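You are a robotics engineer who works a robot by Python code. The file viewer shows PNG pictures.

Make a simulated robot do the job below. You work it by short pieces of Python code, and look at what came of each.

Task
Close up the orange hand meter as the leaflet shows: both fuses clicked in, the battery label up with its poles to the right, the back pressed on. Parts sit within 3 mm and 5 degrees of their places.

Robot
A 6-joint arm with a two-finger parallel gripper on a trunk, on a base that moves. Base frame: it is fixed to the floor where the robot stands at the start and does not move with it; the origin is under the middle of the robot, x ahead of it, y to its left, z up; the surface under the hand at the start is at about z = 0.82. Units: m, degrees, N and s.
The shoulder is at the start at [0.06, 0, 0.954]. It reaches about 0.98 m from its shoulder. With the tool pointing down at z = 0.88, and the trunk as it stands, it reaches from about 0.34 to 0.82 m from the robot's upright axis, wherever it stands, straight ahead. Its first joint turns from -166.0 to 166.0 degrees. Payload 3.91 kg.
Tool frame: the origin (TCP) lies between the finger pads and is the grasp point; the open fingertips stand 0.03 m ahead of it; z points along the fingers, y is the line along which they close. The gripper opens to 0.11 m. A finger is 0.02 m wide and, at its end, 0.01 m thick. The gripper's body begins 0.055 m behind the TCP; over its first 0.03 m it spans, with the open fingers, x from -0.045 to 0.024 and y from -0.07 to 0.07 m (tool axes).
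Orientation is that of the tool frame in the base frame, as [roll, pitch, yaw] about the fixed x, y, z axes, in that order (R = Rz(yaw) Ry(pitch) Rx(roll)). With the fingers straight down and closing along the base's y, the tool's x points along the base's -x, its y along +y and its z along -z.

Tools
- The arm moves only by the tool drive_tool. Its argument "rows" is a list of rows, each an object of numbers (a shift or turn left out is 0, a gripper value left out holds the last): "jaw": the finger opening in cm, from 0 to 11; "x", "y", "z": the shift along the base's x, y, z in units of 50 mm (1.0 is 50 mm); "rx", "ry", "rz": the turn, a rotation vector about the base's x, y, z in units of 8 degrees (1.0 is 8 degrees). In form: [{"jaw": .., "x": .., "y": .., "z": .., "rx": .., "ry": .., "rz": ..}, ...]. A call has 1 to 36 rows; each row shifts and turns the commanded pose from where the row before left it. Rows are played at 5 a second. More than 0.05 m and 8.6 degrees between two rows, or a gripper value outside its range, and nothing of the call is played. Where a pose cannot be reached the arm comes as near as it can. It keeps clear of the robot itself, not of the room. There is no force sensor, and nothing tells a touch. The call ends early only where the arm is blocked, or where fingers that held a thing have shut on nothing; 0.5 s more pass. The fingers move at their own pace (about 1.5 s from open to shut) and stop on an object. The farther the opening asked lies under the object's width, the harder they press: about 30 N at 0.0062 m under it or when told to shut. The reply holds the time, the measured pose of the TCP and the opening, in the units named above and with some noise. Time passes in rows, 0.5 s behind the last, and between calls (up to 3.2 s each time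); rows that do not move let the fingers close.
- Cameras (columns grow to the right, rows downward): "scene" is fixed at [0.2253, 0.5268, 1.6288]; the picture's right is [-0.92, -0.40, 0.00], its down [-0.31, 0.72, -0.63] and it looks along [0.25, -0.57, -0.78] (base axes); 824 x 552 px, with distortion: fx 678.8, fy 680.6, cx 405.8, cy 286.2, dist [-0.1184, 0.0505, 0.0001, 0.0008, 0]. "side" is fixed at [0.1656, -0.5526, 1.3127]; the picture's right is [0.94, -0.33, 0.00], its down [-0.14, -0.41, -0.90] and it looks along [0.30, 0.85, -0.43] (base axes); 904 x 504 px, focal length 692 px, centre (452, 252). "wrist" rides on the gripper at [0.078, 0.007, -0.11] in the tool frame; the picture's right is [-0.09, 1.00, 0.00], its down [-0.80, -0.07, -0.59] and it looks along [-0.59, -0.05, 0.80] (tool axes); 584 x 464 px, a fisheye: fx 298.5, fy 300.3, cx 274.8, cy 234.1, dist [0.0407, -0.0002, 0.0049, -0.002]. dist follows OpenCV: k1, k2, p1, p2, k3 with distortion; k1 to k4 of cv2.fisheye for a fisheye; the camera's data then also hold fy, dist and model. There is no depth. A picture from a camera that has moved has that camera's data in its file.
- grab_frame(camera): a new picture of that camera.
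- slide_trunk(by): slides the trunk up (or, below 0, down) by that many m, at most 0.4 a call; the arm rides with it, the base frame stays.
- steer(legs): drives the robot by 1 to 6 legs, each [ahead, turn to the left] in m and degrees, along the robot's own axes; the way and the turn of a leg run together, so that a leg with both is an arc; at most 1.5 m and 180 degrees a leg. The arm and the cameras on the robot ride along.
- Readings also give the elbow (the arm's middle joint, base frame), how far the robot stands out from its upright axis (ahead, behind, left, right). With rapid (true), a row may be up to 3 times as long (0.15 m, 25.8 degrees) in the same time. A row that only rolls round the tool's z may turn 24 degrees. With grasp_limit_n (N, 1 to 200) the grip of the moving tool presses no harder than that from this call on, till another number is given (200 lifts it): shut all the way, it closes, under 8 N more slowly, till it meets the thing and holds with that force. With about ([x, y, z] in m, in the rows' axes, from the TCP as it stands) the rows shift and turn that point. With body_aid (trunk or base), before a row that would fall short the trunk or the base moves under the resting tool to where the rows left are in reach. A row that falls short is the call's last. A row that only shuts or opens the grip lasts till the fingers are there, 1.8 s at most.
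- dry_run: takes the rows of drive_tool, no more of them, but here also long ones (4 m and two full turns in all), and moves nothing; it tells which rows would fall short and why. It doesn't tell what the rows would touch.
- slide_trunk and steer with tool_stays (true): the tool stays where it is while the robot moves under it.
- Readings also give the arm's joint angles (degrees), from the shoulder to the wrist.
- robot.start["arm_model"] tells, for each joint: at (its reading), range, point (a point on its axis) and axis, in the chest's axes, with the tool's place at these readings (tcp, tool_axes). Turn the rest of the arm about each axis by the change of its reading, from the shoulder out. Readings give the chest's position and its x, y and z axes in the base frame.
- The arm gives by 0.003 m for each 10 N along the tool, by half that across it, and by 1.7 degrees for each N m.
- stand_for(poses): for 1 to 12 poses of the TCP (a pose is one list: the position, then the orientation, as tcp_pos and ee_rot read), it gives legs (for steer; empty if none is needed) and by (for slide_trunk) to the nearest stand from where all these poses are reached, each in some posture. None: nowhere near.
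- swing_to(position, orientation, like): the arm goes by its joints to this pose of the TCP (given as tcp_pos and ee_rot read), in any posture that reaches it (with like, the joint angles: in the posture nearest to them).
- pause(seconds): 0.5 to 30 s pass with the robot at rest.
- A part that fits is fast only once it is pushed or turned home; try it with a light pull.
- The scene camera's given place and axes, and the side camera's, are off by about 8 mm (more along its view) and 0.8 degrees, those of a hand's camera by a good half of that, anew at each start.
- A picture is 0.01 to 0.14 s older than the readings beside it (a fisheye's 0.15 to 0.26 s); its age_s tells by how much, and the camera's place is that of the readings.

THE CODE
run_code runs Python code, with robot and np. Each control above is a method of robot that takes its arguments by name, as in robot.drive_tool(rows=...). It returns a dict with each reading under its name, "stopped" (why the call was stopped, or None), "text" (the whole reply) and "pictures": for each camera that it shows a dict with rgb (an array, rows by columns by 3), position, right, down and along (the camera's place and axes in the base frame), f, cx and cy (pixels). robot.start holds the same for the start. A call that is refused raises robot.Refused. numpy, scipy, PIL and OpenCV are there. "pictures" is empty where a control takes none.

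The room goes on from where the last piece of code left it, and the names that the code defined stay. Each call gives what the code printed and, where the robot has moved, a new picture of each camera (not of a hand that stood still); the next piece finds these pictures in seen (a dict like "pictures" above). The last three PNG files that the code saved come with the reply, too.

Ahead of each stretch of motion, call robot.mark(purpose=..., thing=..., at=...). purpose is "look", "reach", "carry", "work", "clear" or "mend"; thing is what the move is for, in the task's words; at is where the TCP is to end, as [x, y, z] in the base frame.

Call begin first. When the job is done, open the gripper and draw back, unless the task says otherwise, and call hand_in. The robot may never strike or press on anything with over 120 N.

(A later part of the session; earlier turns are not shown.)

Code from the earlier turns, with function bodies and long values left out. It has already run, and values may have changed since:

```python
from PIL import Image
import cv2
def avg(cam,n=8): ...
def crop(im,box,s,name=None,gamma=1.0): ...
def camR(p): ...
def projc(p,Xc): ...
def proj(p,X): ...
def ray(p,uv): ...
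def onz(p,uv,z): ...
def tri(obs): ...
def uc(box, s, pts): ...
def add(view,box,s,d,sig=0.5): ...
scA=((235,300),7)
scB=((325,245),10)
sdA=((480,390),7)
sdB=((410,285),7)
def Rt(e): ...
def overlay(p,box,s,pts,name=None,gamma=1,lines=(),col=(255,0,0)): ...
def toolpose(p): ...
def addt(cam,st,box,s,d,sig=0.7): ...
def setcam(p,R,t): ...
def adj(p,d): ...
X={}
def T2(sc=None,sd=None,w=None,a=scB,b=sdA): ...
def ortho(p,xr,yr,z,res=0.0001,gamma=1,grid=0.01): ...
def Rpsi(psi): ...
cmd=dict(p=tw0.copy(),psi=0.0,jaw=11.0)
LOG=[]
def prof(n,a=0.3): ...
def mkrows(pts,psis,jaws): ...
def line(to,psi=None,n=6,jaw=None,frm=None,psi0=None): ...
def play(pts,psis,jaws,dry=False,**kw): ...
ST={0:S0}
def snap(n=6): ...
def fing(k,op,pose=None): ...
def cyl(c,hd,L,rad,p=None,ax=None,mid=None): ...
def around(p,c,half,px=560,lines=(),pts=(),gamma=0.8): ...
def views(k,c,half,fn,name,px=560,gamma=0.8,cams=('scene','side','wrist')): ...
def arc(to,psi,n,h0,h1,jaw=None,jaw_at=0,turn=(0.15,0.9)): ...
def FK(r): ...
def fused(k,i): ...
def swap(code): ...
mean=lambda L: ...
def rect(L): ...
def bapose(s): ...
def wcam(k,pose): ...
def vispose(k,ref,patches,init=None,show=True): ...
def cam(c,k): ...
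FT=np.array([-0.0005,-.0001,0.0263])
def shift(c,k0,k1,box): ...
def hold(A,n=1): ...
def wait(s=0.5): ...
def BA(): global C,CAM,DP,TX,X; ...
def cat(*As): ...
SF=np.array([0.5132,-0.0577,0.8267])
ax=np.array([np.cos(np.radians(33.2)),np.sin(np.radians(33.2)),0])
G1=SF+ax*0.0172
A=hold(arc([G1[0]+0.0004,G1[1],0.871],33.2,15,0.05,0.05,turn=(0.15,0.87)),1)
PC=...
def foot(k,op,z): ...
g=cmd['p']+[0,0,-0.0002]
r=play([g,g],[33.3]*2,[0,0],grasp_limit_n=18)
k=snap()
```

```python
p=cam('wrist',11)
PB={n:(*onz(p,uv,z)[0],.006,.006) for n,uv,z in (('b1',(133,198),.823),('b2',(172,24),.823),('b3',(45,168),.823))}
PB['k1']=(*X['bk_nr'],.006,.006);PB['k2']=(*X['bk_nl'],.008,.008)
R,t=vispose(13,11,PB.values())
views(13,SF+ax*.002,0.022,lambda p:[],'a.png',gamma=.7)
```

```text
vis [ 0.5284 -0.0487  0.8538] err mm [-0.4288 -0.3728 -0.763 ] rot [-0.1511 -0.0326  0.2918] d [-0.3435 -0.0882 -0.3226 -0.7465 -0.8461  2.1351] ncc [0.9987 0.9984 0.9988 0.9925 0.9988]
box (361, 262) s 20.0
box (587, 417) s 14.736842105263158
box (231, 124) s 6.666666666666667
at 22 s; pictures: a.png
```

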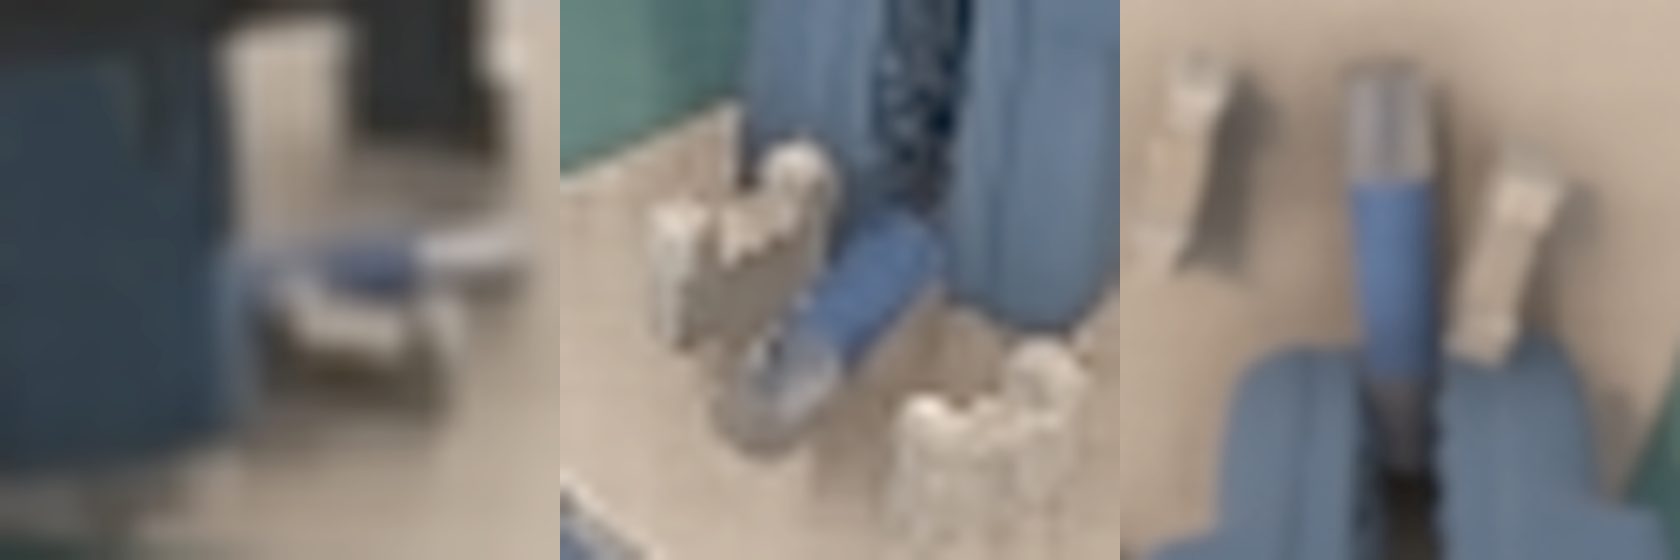

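```python
robot.mark(purpose='carry',thing='small fuse',at=[0.527,0.004,0.852])
A=arc([0.5275,0.004,0.8524],33.3,13,0.036,0.026)
print(np.array(A[0]))
r=play(*hold(A,1)); k=snap()
R,t=vispose(k,13,[PB[n] for n in('b1','b2','k1','k2')]); print(FK(r)[1])
c=R@[0.0175,0,0.0268]+t; print(c)
views(k,c,0.028,lambda p:cyl(c,32,.032,.00315,p),'a.png',gamma=.7)
```

```text
[[ 0.5288 -0.0483  0.856 ]
 [ 0.5288 -0.0483  0.8601]
 [ 0.5288 -0.0477  0.8666]
 [ 0.5287 -0.0449  0.8742]
 [ 0.5285 -0.0374  0.8793]
 [ 0.5283 -0.0281  0.8803]
 [ 0.5281 -0.0187  0.8789]
 [ 0.5278 -0.0099  0.8759]
 [ 0.5277 -0.0021  0.8709]
 [ 0.5275  0.0026  0.8642]
 [ 0.5275  0.0039  0.8579]
 [ 0.5275  0.004   0.8538]
 [ 0.5275  0.004   0.8524]]
stopped None t 24.8 cmd {'p': array([0.5275, 0.004 , 0.8524]), 'psi': np.float64(33.3), 'jaw': 0} 
 tcp [0.5278, 0.0034, 0.8511] [179.9, -0.1, -146.5] open 0.0055 joints [-0.6, 23.3, 0.0, 114.8, -0.2, 42.0, -32.8] chest [0.001, -0.0002, 0.9541]
state 14 [0.5273 0.0054 0.8512] err mm [-0.1604  1.3758 -1.1656] [-0.0427  0.0246  0.1617]
vis [0.5273 0.0029 0.8526] err mm [-0.2126 -1.0581  0.2078] rot [ 0.3128 -0.4274  0.3497] d [-0.3931 -1.4954  1.2075  6.3283 -8.9334  2.5223] ncc [0.9874 0.7478 0.865  0.9799]
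[0.5278 0.0045 0.8516]
[ 0.5129 -0.0066  0.8256]
box (343, 282) s 14.736842105263158
box (558, 386) s 12.173913043478262
box (217, 109) s 5.185185185185185
at 25 s; pictures: scene, wrist, side, a.png
```

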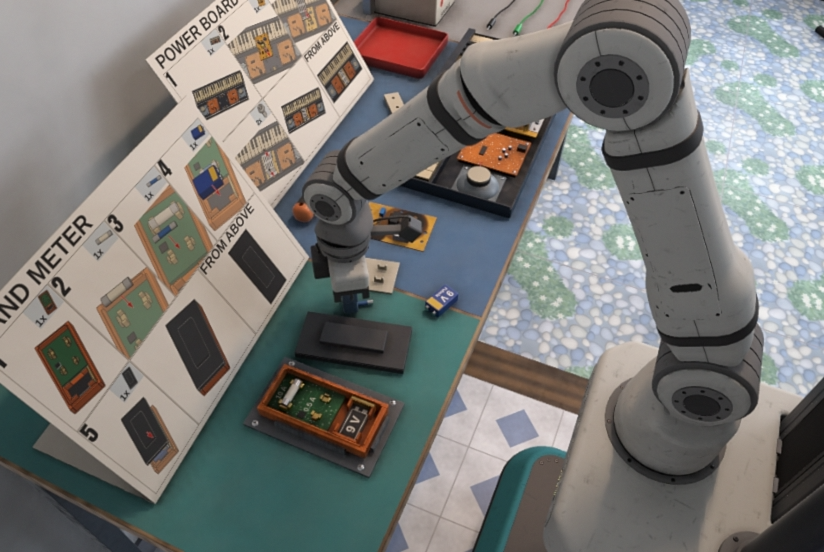

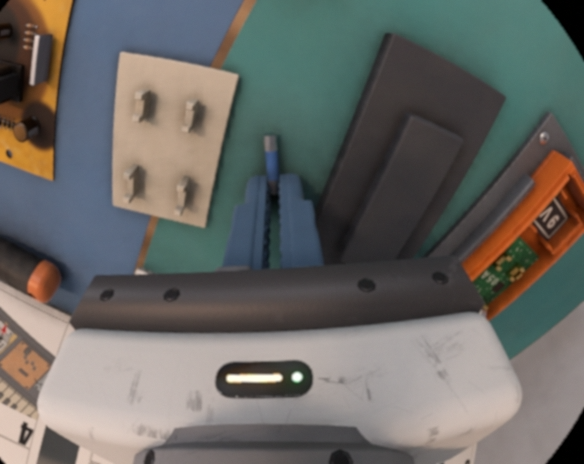

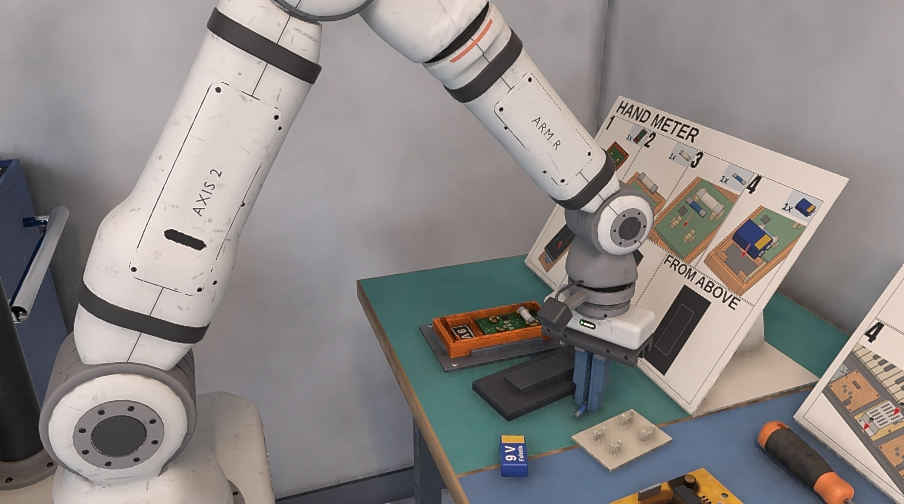

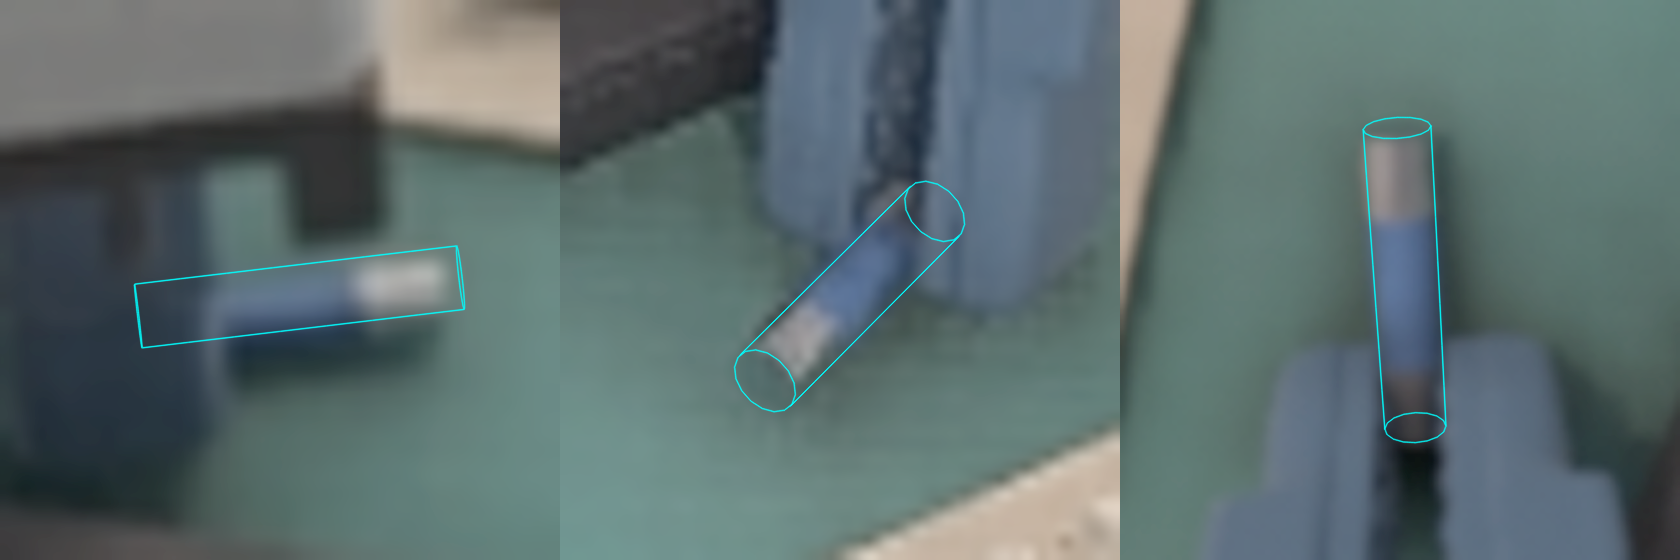

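```python
g=cmd['p']+Rpsi(32.5)@[0.0162,0,0]+[0,0,0.0002]
robot.mark(purpose='reach',thing='small fuse',at=[float(v) for v in g])
A=cat(([cmd['p']],[33.3],[1.35]),hold(line(g,32.5,4),2))
r=play(*A); k=snap(); print(FK(r)[1])
ST[k]['pose']=R,t=fused(k,len(LOG)-1)
c=R@[0.0,0,0.0278]+t; print(c)
views(k,c,0.024,lambda p:cyl(c,32.5,.032,.00315,p,mid=.0154)+fing(k,.0135),'a.png',gamma=.7)
```

```text
stopped None t 26.6 cmd {'p': array([ 0.5138, -0.0047,  0.8526]), 'psi': np.float64(32.5), 'jaw': 1.35} 
 tcp [0.5135, -0.0054, 0.852] [-180.0, -0.2, -147.5] open 0.0135 joints [0.6, 21.7, 0.0, 117.3, -0.2, 41.0, -33.0] chest [0.0009, -0.0002, 0.9541]
state 15 [ 0.5135 -0.0042  0.8527] err mm [-0.3515  0.5425  0.1273] [-0.0958  0.0036 -0.1466]
[ 0.5143 -0.0052  0.8526]
[ 0.5139 -0.005   0.8247]
box (345, 286) s 17.5
box (561, 389) s 14.0
box (230, 148) s 6.363636363636363
at 27 s; pictures: scene, wrist, side, a.png
```

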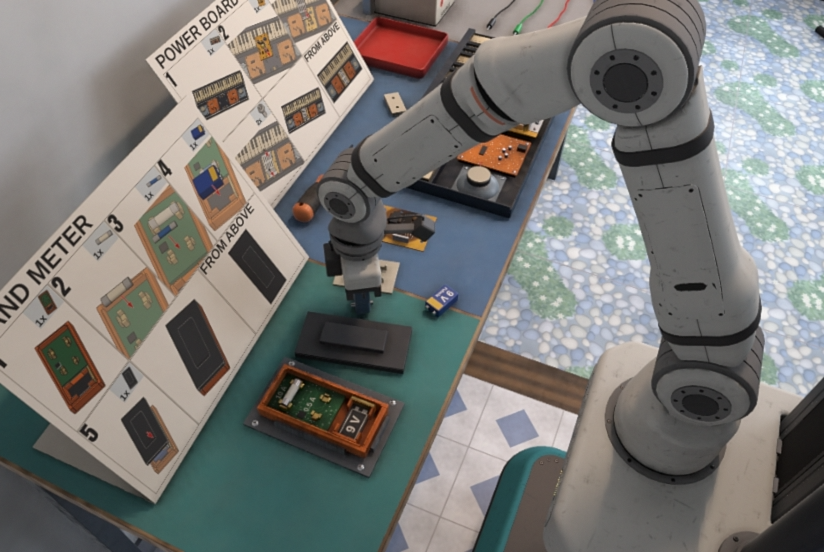

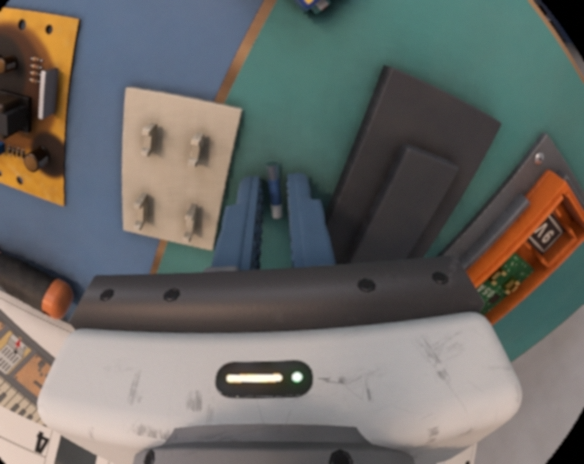

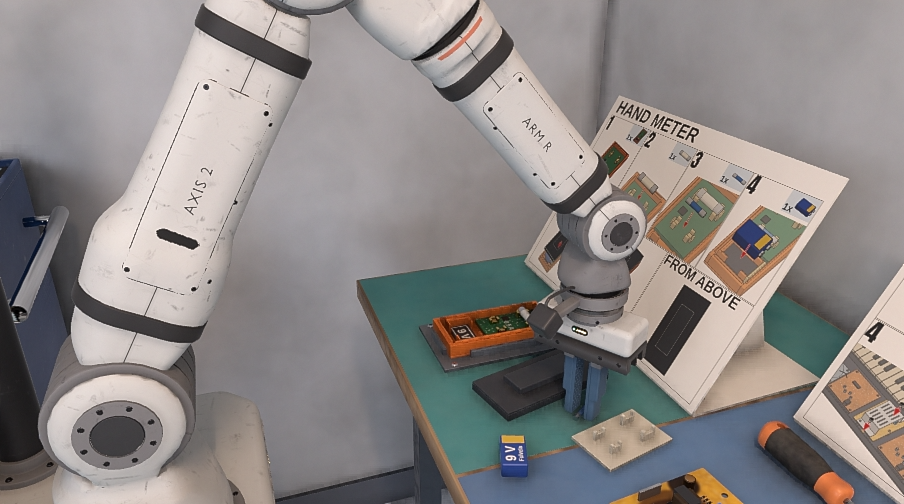

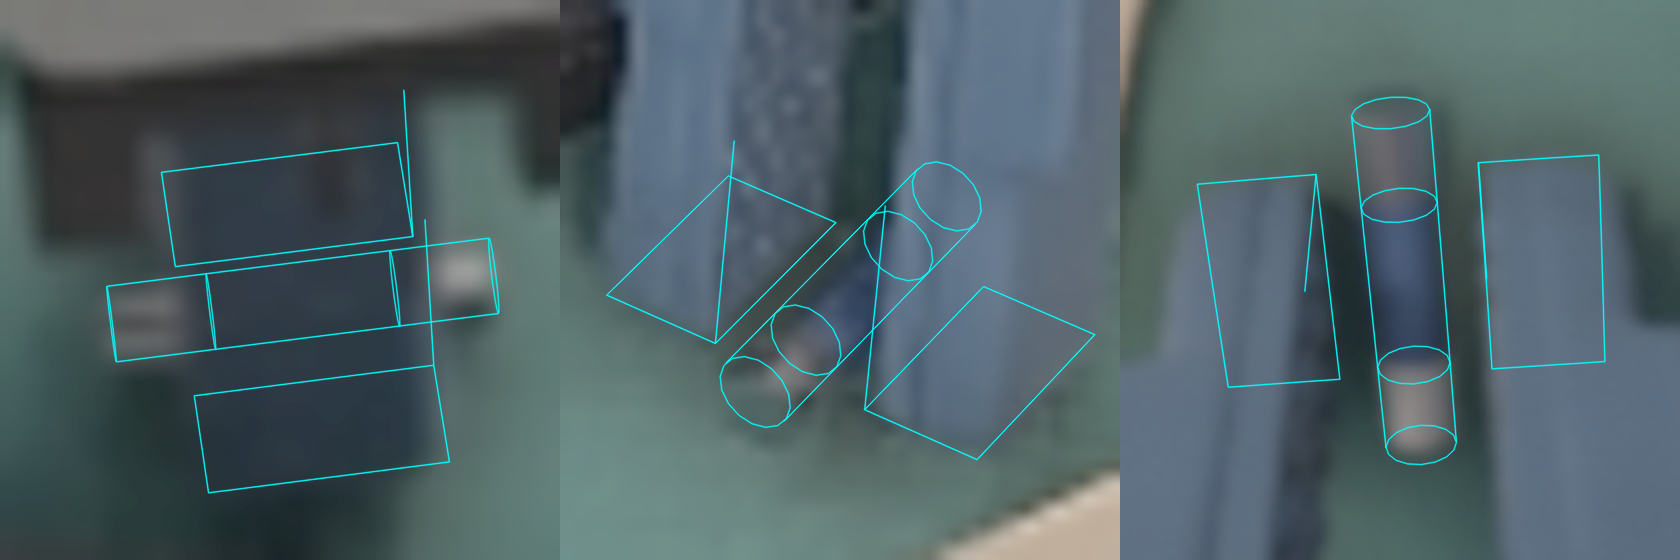

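```python
g=cmd['p']+[0,0,-0.001]
r=play([g,g,g],[32.5]*3,[None,0,0],grasp_limit_n=28); k=snap(); print(FK(r)[1])
ST[k]['pose']=R,t=fused(k,len(LOG)-1)
c=R@[0.0,0,0.0275]+t; print(c)
views(k,c,0.024,lambda p:cyl(c,32.5,.032,.00315,p,mid=.014),'a.png',gamma=.6)
```

```text
stopped None t 27.7 cmd {'p': array([ 0.5138, -0.0047,  0.8516]), 'psi': 32.5, 'jaw': 0} 
 tcp [0.5147, -0.0049, 0.8507] [-180.0, -0.2, -147.5] open 0.0048 joints [0.6, 21.8, 0.0, 117.4, -0.2, 40.8, -33.0] chest [0.0009, -0.0002, 0.9541]
state 16 [ 0.5132 -0.0055  0.8519] err mm [-0.6523 -0.75    0.3292] [-0.1367 -0.0191 -0.0754]
[ 0.514  -0.0052  0.8513]
[ 0.5139 -0.0052  0.8238]
box (345, 286) s 17.5
box (561, 390) s 14.0
box (230, 148) s 6.363636363636363
at 28 s; pictures: scene, wrist, side, a.png
```

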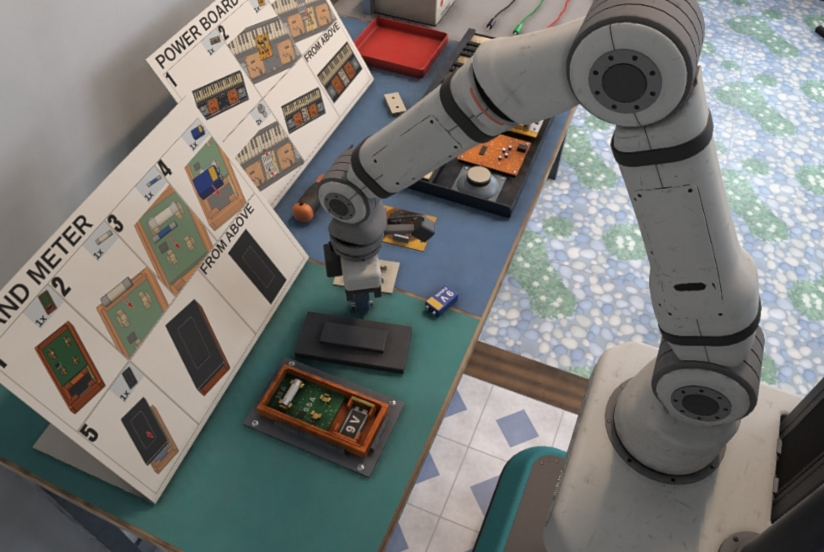

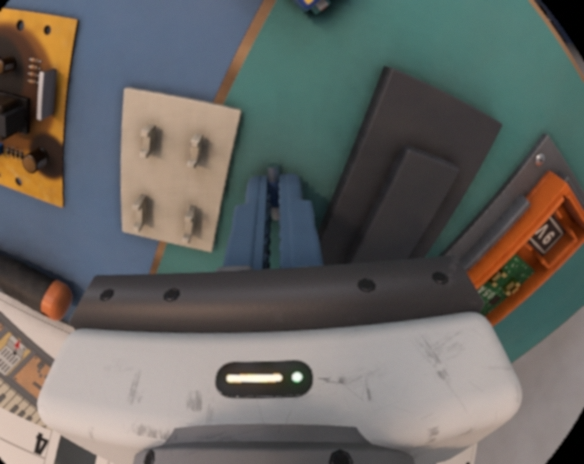

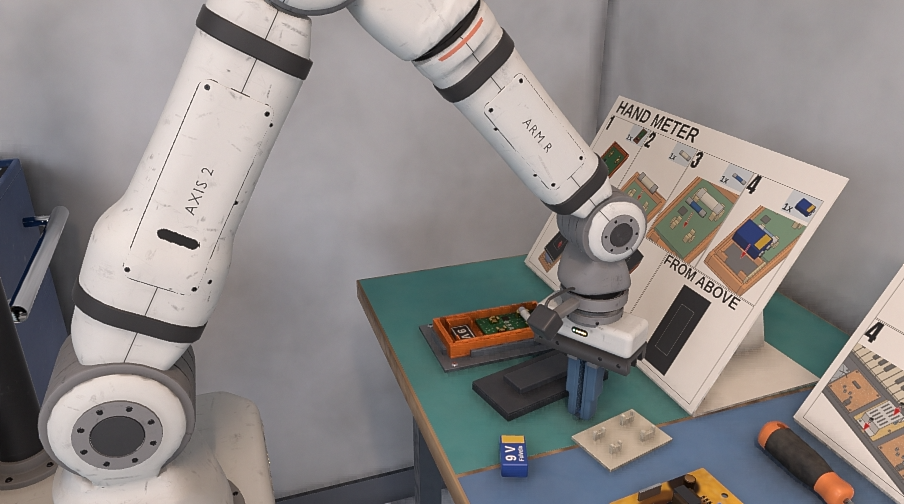

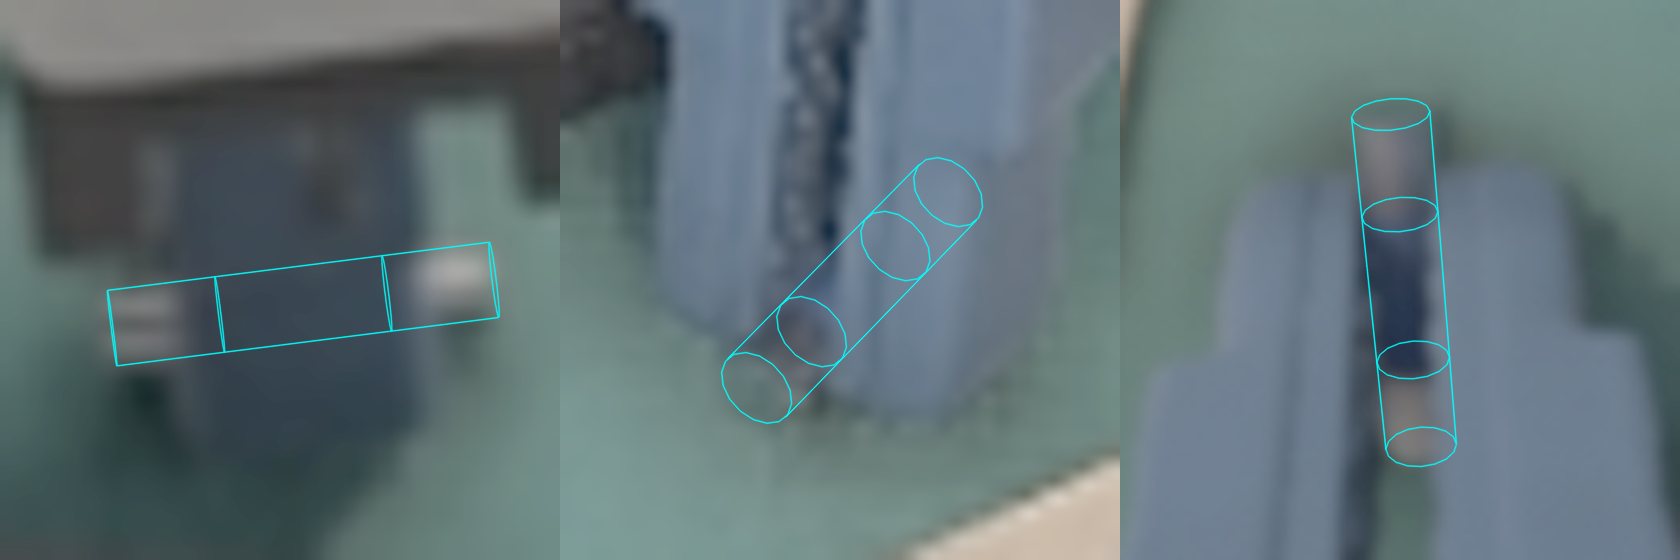

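```python
print('case shift px',shift('scene',0,16,(303,392,335,425)),shift('scene',0,16,(343,402,372,435)),shift('scene',0,16,(250,415,262,430)))
robot.mark(purpose='carry',thing='small fuse',at=[0.4856,0.1754,0.869])
A=hold(arc([0.4859,0.1750,0.8790],90.0,13,0.06,0.035),2)
play(*A,dry=True); r=play(*A); k=snap(); print(FK(r)[1])
PM=dict(scf=(*X['sc_fr'],.006,.005),scn=(*X['sc_nr'],.006,.005),plf=(*X['pl_fr'],.005,.005),pln=(*X['pl_nr'],.005,.005),nine=(.438,.175,.833,.009,.015),csf=(*X['cs_fr'],.005,.005),csn=(*X['cs_nr'],.005,.005),csl=(*X['cs_nl'],.005,.005),d17=(.512,.1593,.835,.006,.004))
R,t=vispose(k,4,[PM[n] for n in('scf','scn','plf','pln')])
R,t=vispose(k,4,[PM[n] for n in('nine','csf','csn','csl','d17')])
FS=np.array([0.0002,0,0.0275]); c=R@FS+t; print('fuse',c)
seat=np.r_[c[:2],0.8415]
views(k,c,0.026,lambda p:cyl(c,0,.032,.00315,p,ax=R[:,0]),'a.png',gamma=.6)
views(k,c,0.026,lambda p:cyl(seat,0,.032,.00315,None,ax=R[:,0]),'b.png',gamma=.6)
```

```text
case shift px [-0.267   0.0661] [-0.3943  0.1818] [0.2359 0.093 ]
15 0.48657857678787225 0.8344821681025074
every row is in reach
stopped None t 30.8 cmd {'p': array([0.4859, 0.175 , 0.879 ]), 'psi': np.float64(90.0), 'jaw': 0} 
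 tcp [0.4864, 0.1766, 0.8778] [180.0, -0.1, -90.2] open 0.0048 joints [-22.6, 20.0, 0.0, 114.8, -0.2, 45.2, -67.2] chest [0.001, -0.0001, 0.9541]
state 17 [0.4867 0.176  0.8782] err mm [ 0.8265  1.0362 -0.765 ] [-0.1218 -0.0689 -0.1627]
[0.4862 0.177  0.8784]
vis [0.4865 0.1758 0.8796] err mm [0.6172 0.7961 0.5854] rot [-0.1146 -0.0581 -0.0395] d [ 0.1446 -0.8418  1.3712  0.0354 -0.264   1.7336] ncc [0.9865 0.9891 0.9793 0.9562]
vis [0.4859 0.1755 0.88  ] err mm [0.0327 0.4717 0.9595] rot [-0.2085 -0.1489 -0.0395] d [-0.4399 -1.1662  1.7453 -1.6064 -1.8469  1.7345] ncc [0.9952 0.9656 0.9836 0.9879 0.9947]
fuse [0.486  0.1752 0.8525]
box (299, 381) s 14.0
box (478, 297) s 14.736842105263158
box (226, 144) s 5.833333333333333
box (299, 381) s 14.0
box (478, 297) s 14.736842105263158
box (226, 144) s 5.833333333333333
at 31 s; pictures: scene, wrist, side, a.png, b.png
```

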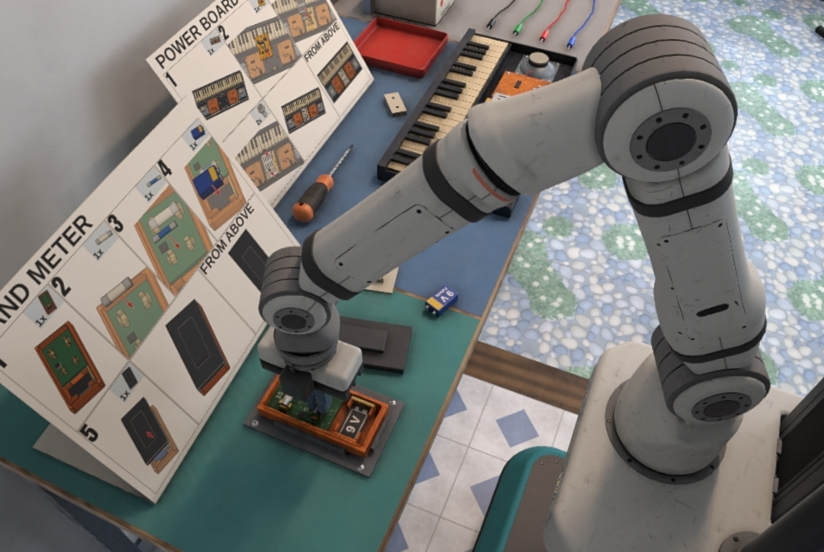

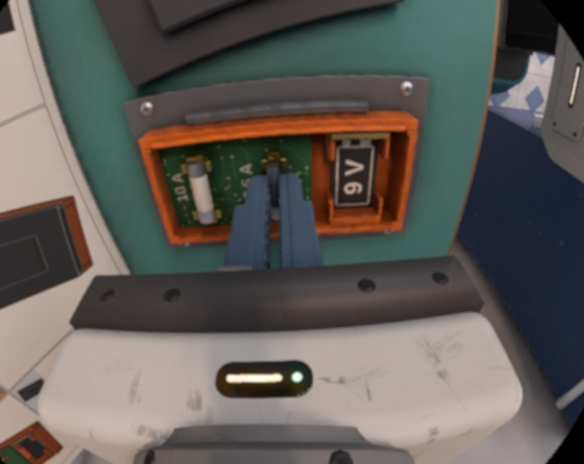

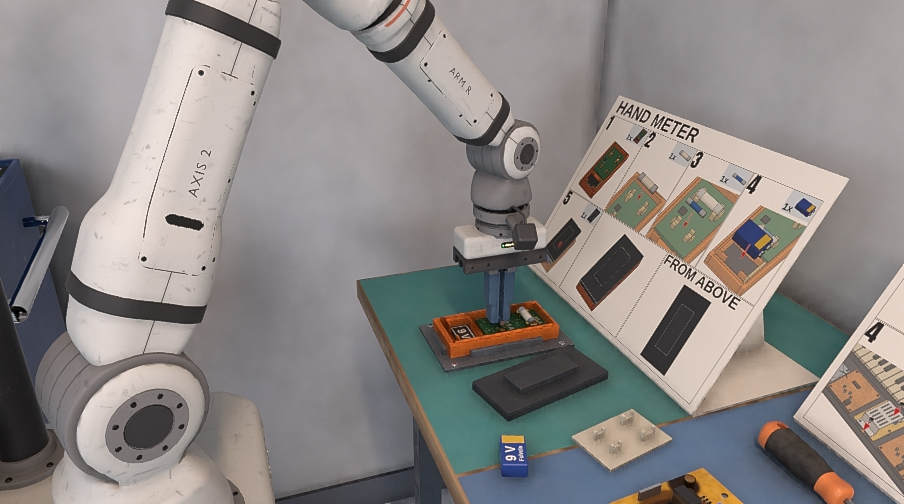

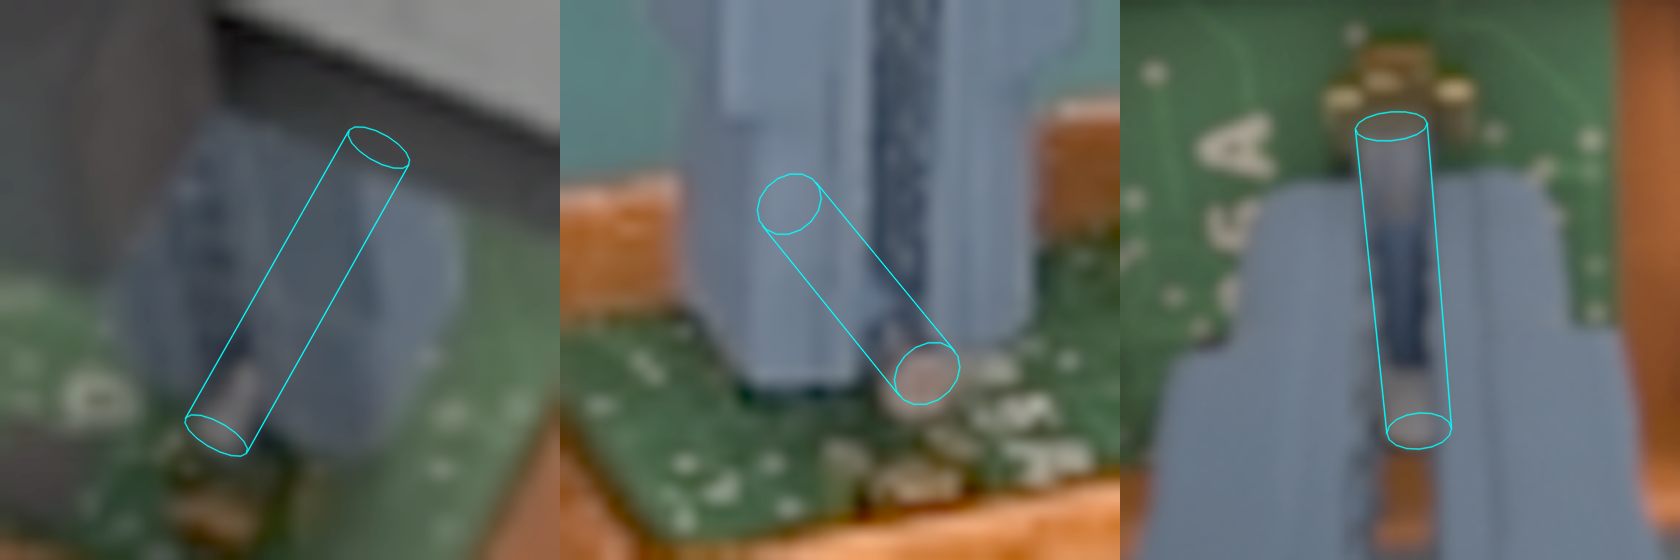

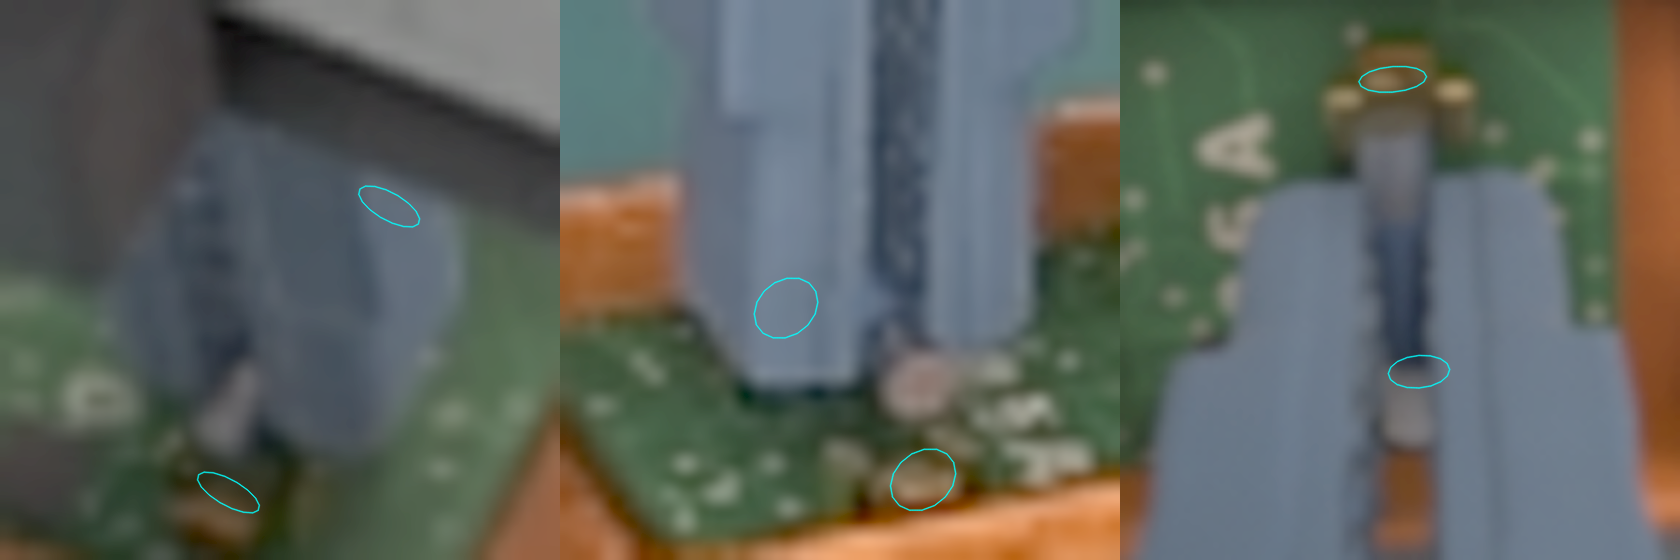

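```python
r=play(*hold(line([0.4855,0.1751,0.8715],90.1,4),2)); k=snap(); print(FK(r)[1])
CP=[PM[n] for n in('nine','csf','csn','csl','d17')]
R,t=vispose(k,17,CP); c=R@FS+t; print('fuse',c)
views(k,c,0.026,lambda p:[],'a.png',gamma=.6)
```

```text
stopped None t 32.1 cmd {'p': array([0.4855, 0.1751, 0.8715]), 'psi': np.float64(90.1), 'jaw': 0} 
 tcp [0.4868, 0.1758, 0.8728] [-179.9, -0.1, -90.2] open 0.0048 joints [-22.4, 20.4, 0.0, 115.1, -0.2, 44.4, -67.3] chest [0.0007, -0.0003, 0.9542]
state 18 [0.4868 0.176  0.873 ] err mm [1.3097 0.9371 1.5115] [-0.0701 -0.1228 -0.2478]
[0.4868 0.1755 0.8738]
vis [0.4855 0.1747 0.8746] err mm [ 0.0004 -0.393   3.0705] rot [-0.0681 -0.1235 -0.2134] d [-1.3035 -0.9915  1.2258  0.3141  0.0206  0.9287] ncc [0.9985 0.9975 0.9974 0.9938 0.9913]
fuse [0.4856 0.1745 0.8471]
box (300, 382) s 14.0
box (478, 300) s 14.736842105263158
box (226, 144) s 5.833333333333333
at 32 s; pictures: scene, wrist, side, a.png
```

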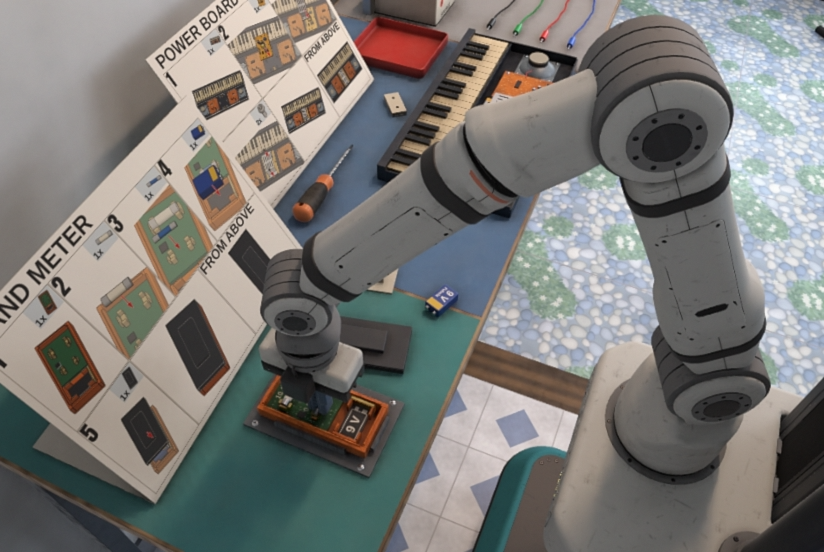

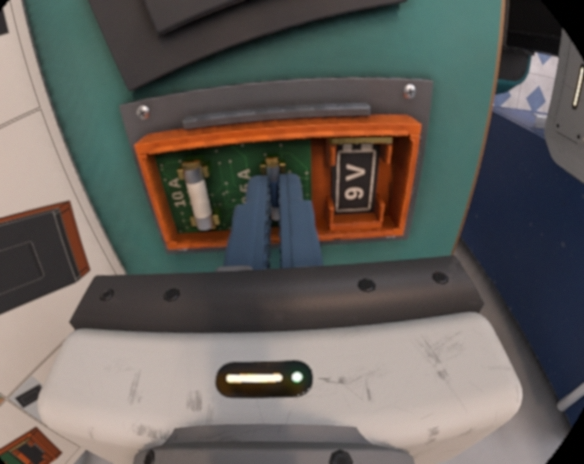

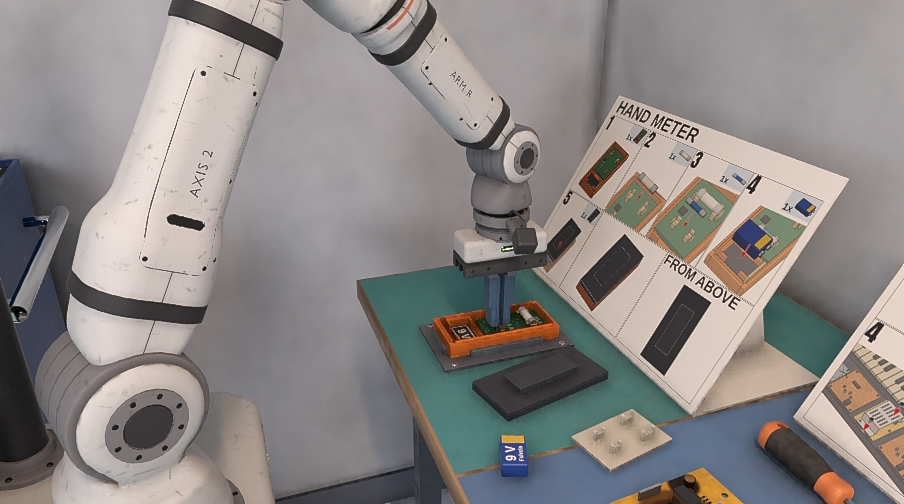

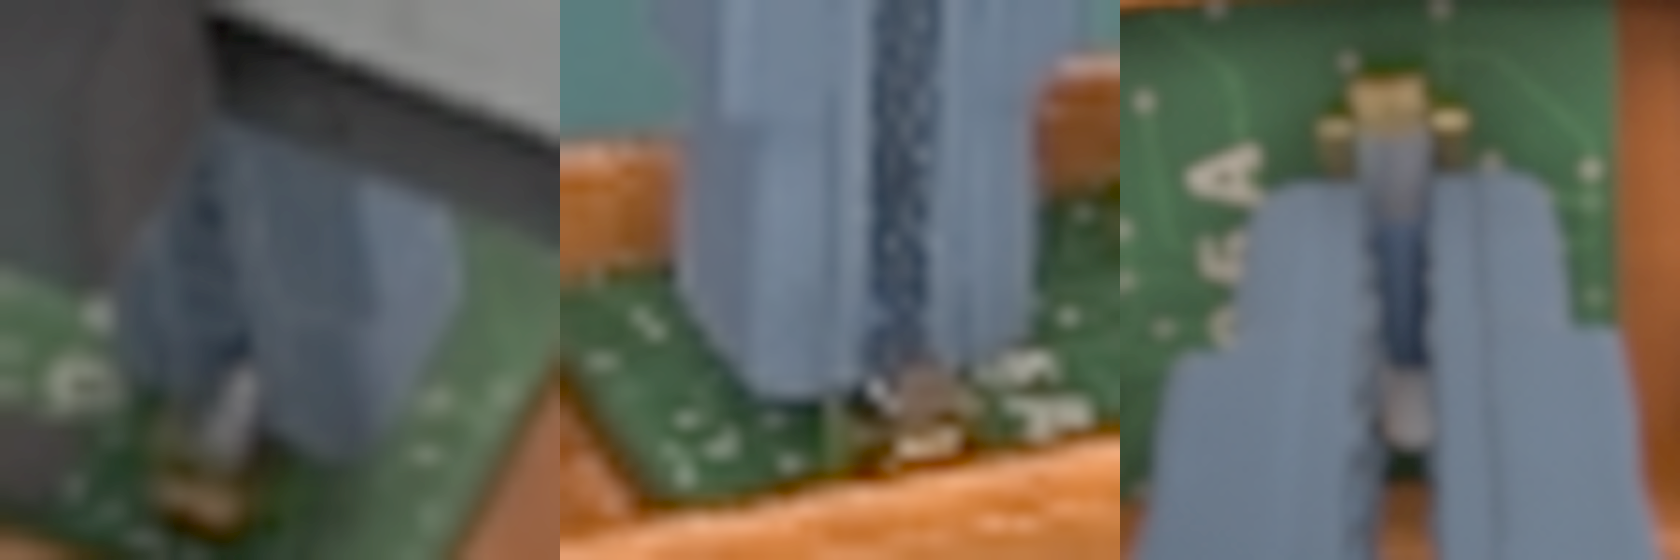

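```python
pts=[np.array(v) for v in ([0.4855,0.1753,0.8738],[0.4855,0.1760,0.8742],[0.4855,0.1760,0.8740],[0.4855,0.1760,0.8728],[0.4855,0.1760,0.8715])]
r=play(*hold((pts,[90.2]*5,[None]*5),2)); k=snap(); print(FK(r)[1])
R,t=vispose(k,17,CP); c=R@FS+t; print('fuse',c)
views(k,c,0.026,lambda p:[],'a.png',gamma=.6)
```

```text
stopped None t 33.6 cmd {'p': array([0.4855, 0.176 , 0.8715]), 'psi': 90.2, 'jaw': 0} 
 tcp [0.4867, 0.1762, 0.8727] [180.0, -0.2, -89.8] open 0.0054 joints [-22.5, 20.4, 0.0, 115.2, -0.2, 44.4, -67.7] chest [0.0006, -0.0003, 0.9542]
state 19 [0.4854 0.1766 0.8728] err mm [-0.0635  0.6096  1.2556] [-0.1098 -0.1118  0.0592]
[0.4858 0.1759 0.8733]
vis [0.4855 0.1751 0.8744] err mm [ 0.0448 -0.9369  2.9009] rot [-0.1555 -0.0734  0.0543] d [-0.3802 -1.1031  1.395  -0.1741 -0.2854 -0.2583] ncc [0.9989 0.9968 0.9979 0.9963 0.9868]
fuse [0.4856 0.1748 0.8469]
box (300, 383) s 14.0
box (478, 300) s 14.736842105263158
box (226, 144) s 5.833333333333333
at 34 s; pictures: scene, wrist, side, a.png
```

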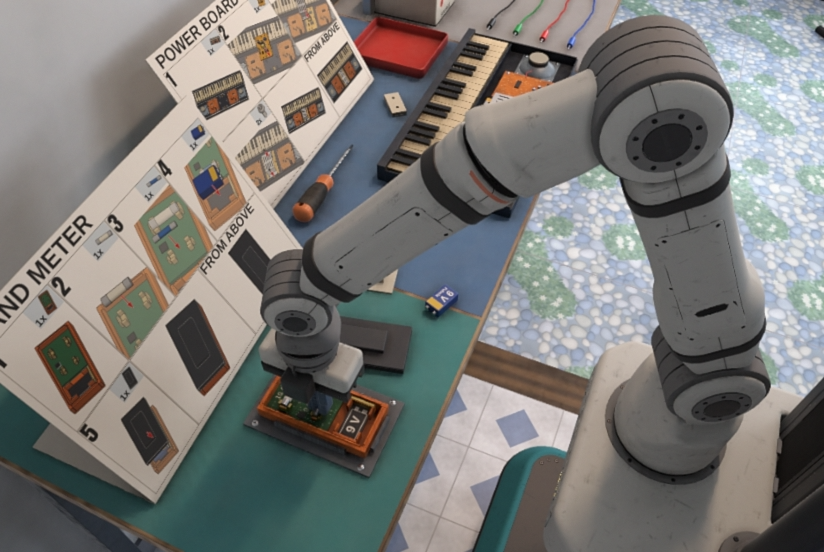

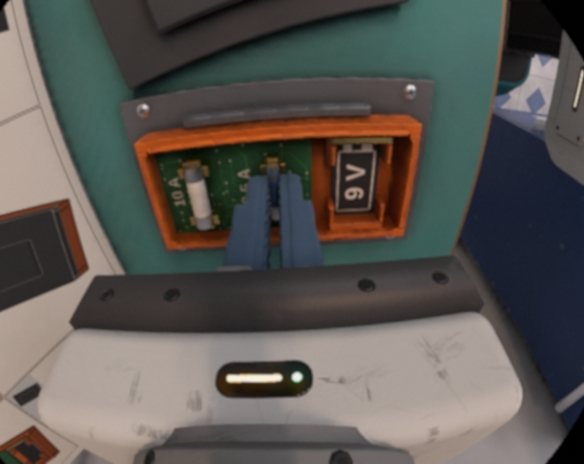

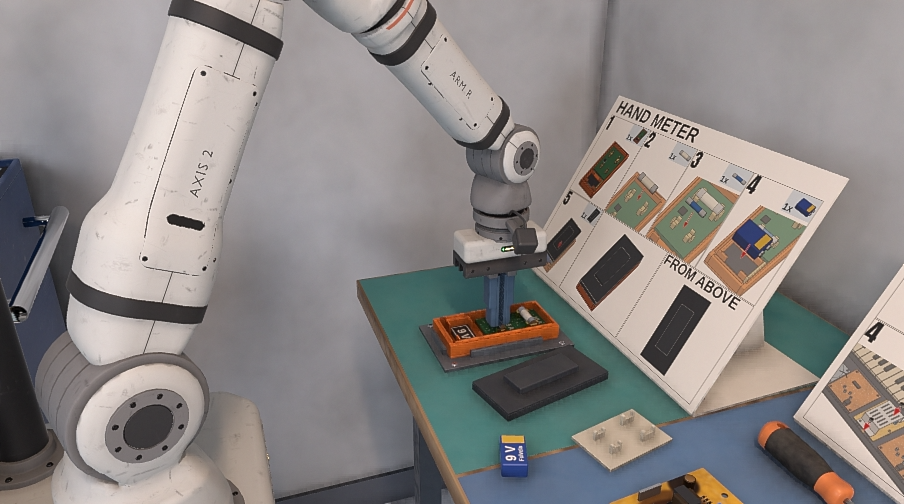

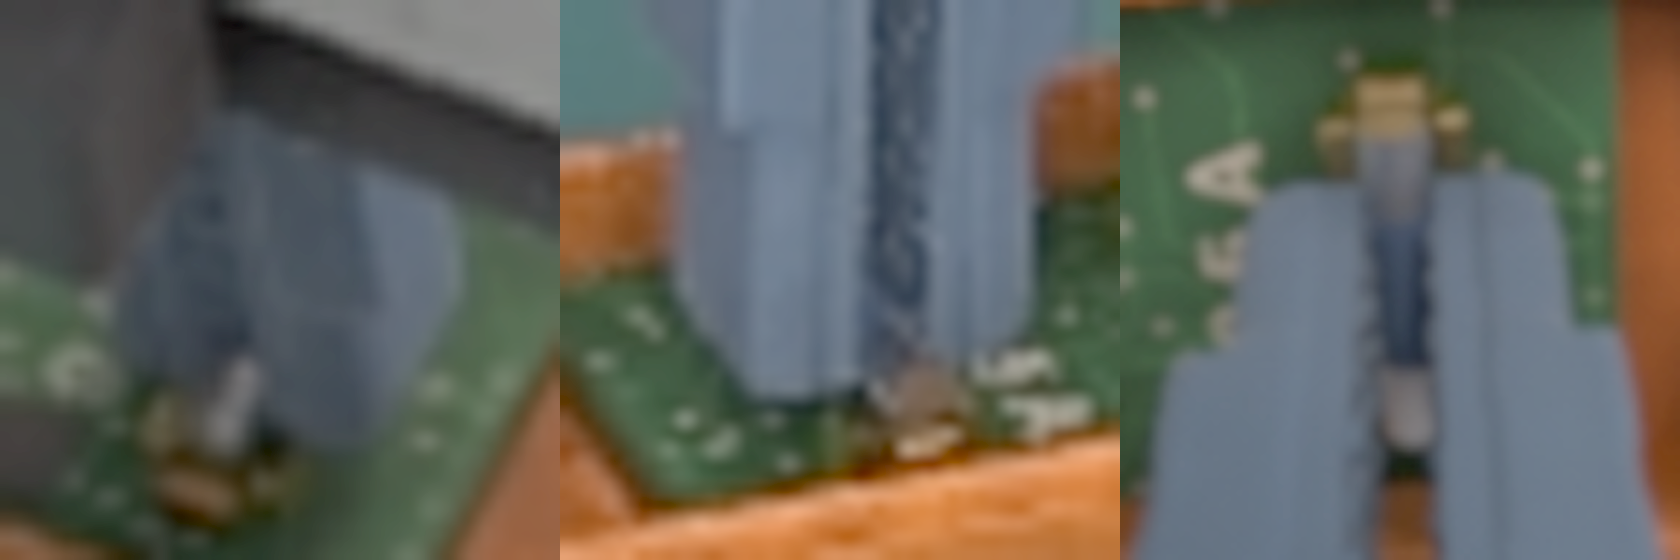

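```python
def og(p,z,xr=(.476,.496),yr=(.152,.200),res=0.00005,g=.7):
    a=ortho(p,xr,yr,z,res,g,0)
    for y in np.arange(.155,.2,.005):
        j=int(round((yr[1]-y)/res)); cv2.line(a,(j,0),(j,25),(255,255,0),1); cv2.line(a,(j,a.shape[0]-25),(j,a.shape[0]),(255,255,0),1); cv2.putText(a,'%.3f'%y,(j+2,14),0,0.45,(255,255,0))
    return a
sc=dict(C['scene']); sc['rgb']=np.mean([ST[j]['scene']['rgb'] for j in (0,1,2,3)],0).astype(np.uint8)
sd=dict(C['side']); sd['rgb']=np.mean([ST[j]['side']['rgb'] for j in (0,1,2,3)],0).astype(np.uint8)
Image.fromarray(np.vstack([og(p,0.844) for p in (sc,cam('wrist',4),sd)])).save('a.png')
c=np.array([0.5285,0.1757,0.8437])
views(19,c,0.028,lambda p:cyl(c,90,.038,.00515,p,mid=.022),'b.png',gamma=.7,px=900,cams=('wrist',))
```

```text
box (150, 148) s 9.375
at 34 s; pictures: a.png, b.png
```

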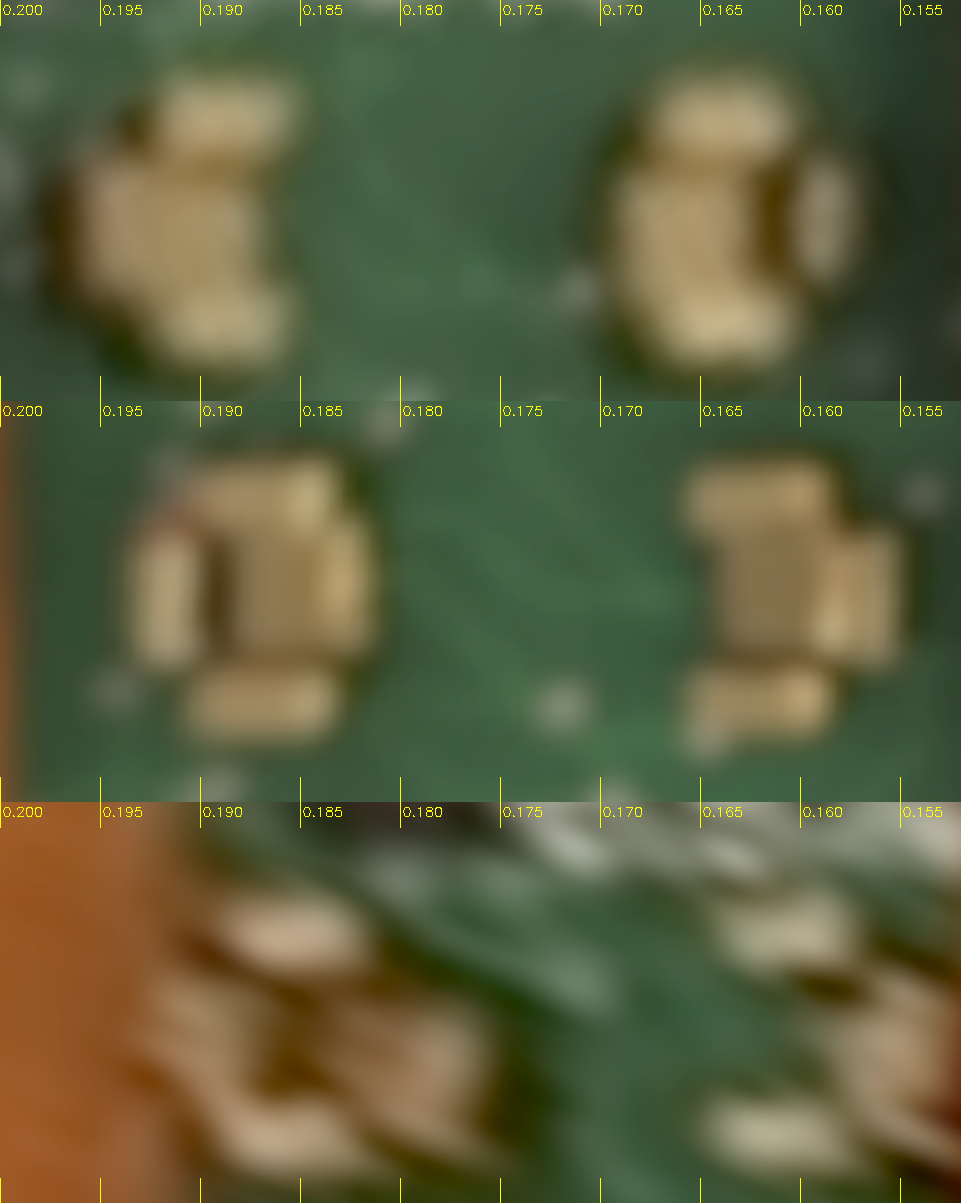

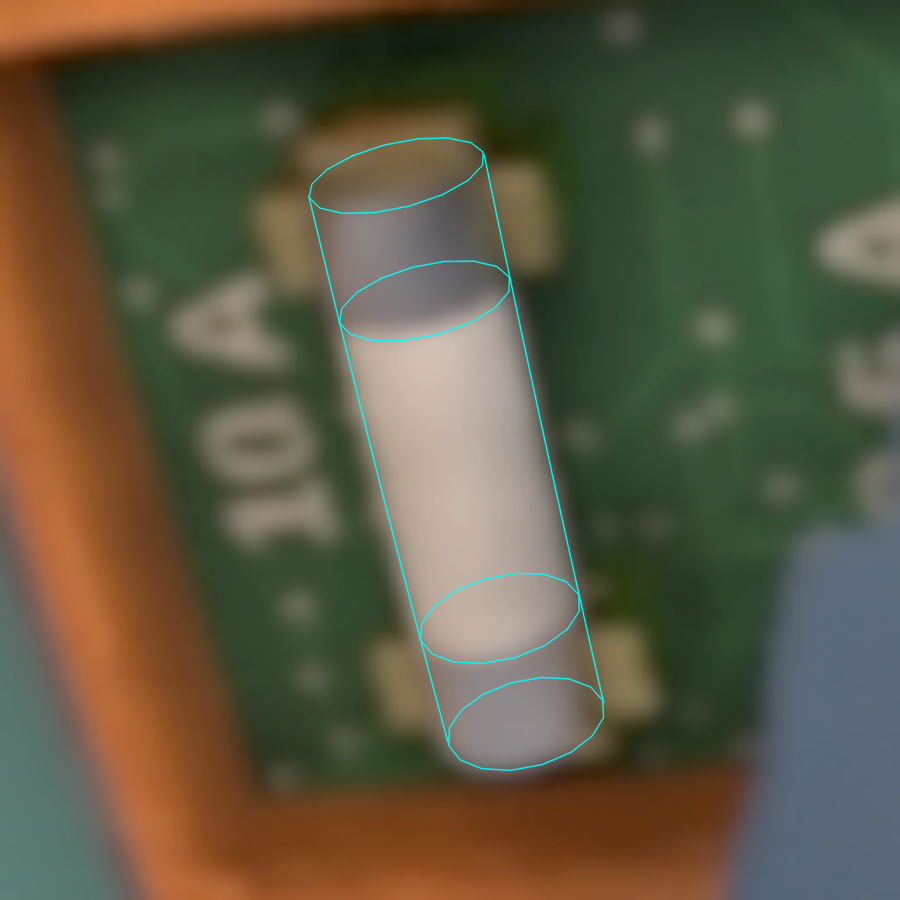

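```python
for j,i,F in ((5,4,FT),(7,6,FT),(19,len(LOG)-1,FS)):
    R,t=vispose(j,4,CP,init=fused(j,i),show=False); print(j,'tips',R@[0,0,.03]+t,'fuse',R@F+t,'fused',fused(j,i)[1])
out=[]
for j,F,L,rad,mid in ((7,FT,.038,.00515,.022),(19,FS,.032,.00315,.0145)):
    R,t=ST[j]['pose']; c=R@F+t; p=cam('wrist',j)
    out.append(around(p,c,0.022,800,cyl(c,0,L,rad,p,ax=R[:,0],mid=mid),gamma=.6))
Image.fromarray(np.hstack(out)).save('a.png')
```

```text
5 tips [0.5284 0.1744 0.8459] fuse [0.5285 0.1749 0.8496] fused [0.5285 0.175  0.8749]
7 tips [0.5286 0.1747 0.84  ] fuse [0.5287 0.1752 0.8437] fused [0.5282 0.175  0.8686]
19 tips [0.4856 0.175  0.8444] fuse [0.4856 0.1748 0.8469] fused [0.4859 0.1762 0.873 ]
box (234, 154) s 10.0
box (234, 152) s 10.0
at 34 s; pictures: a.png
```

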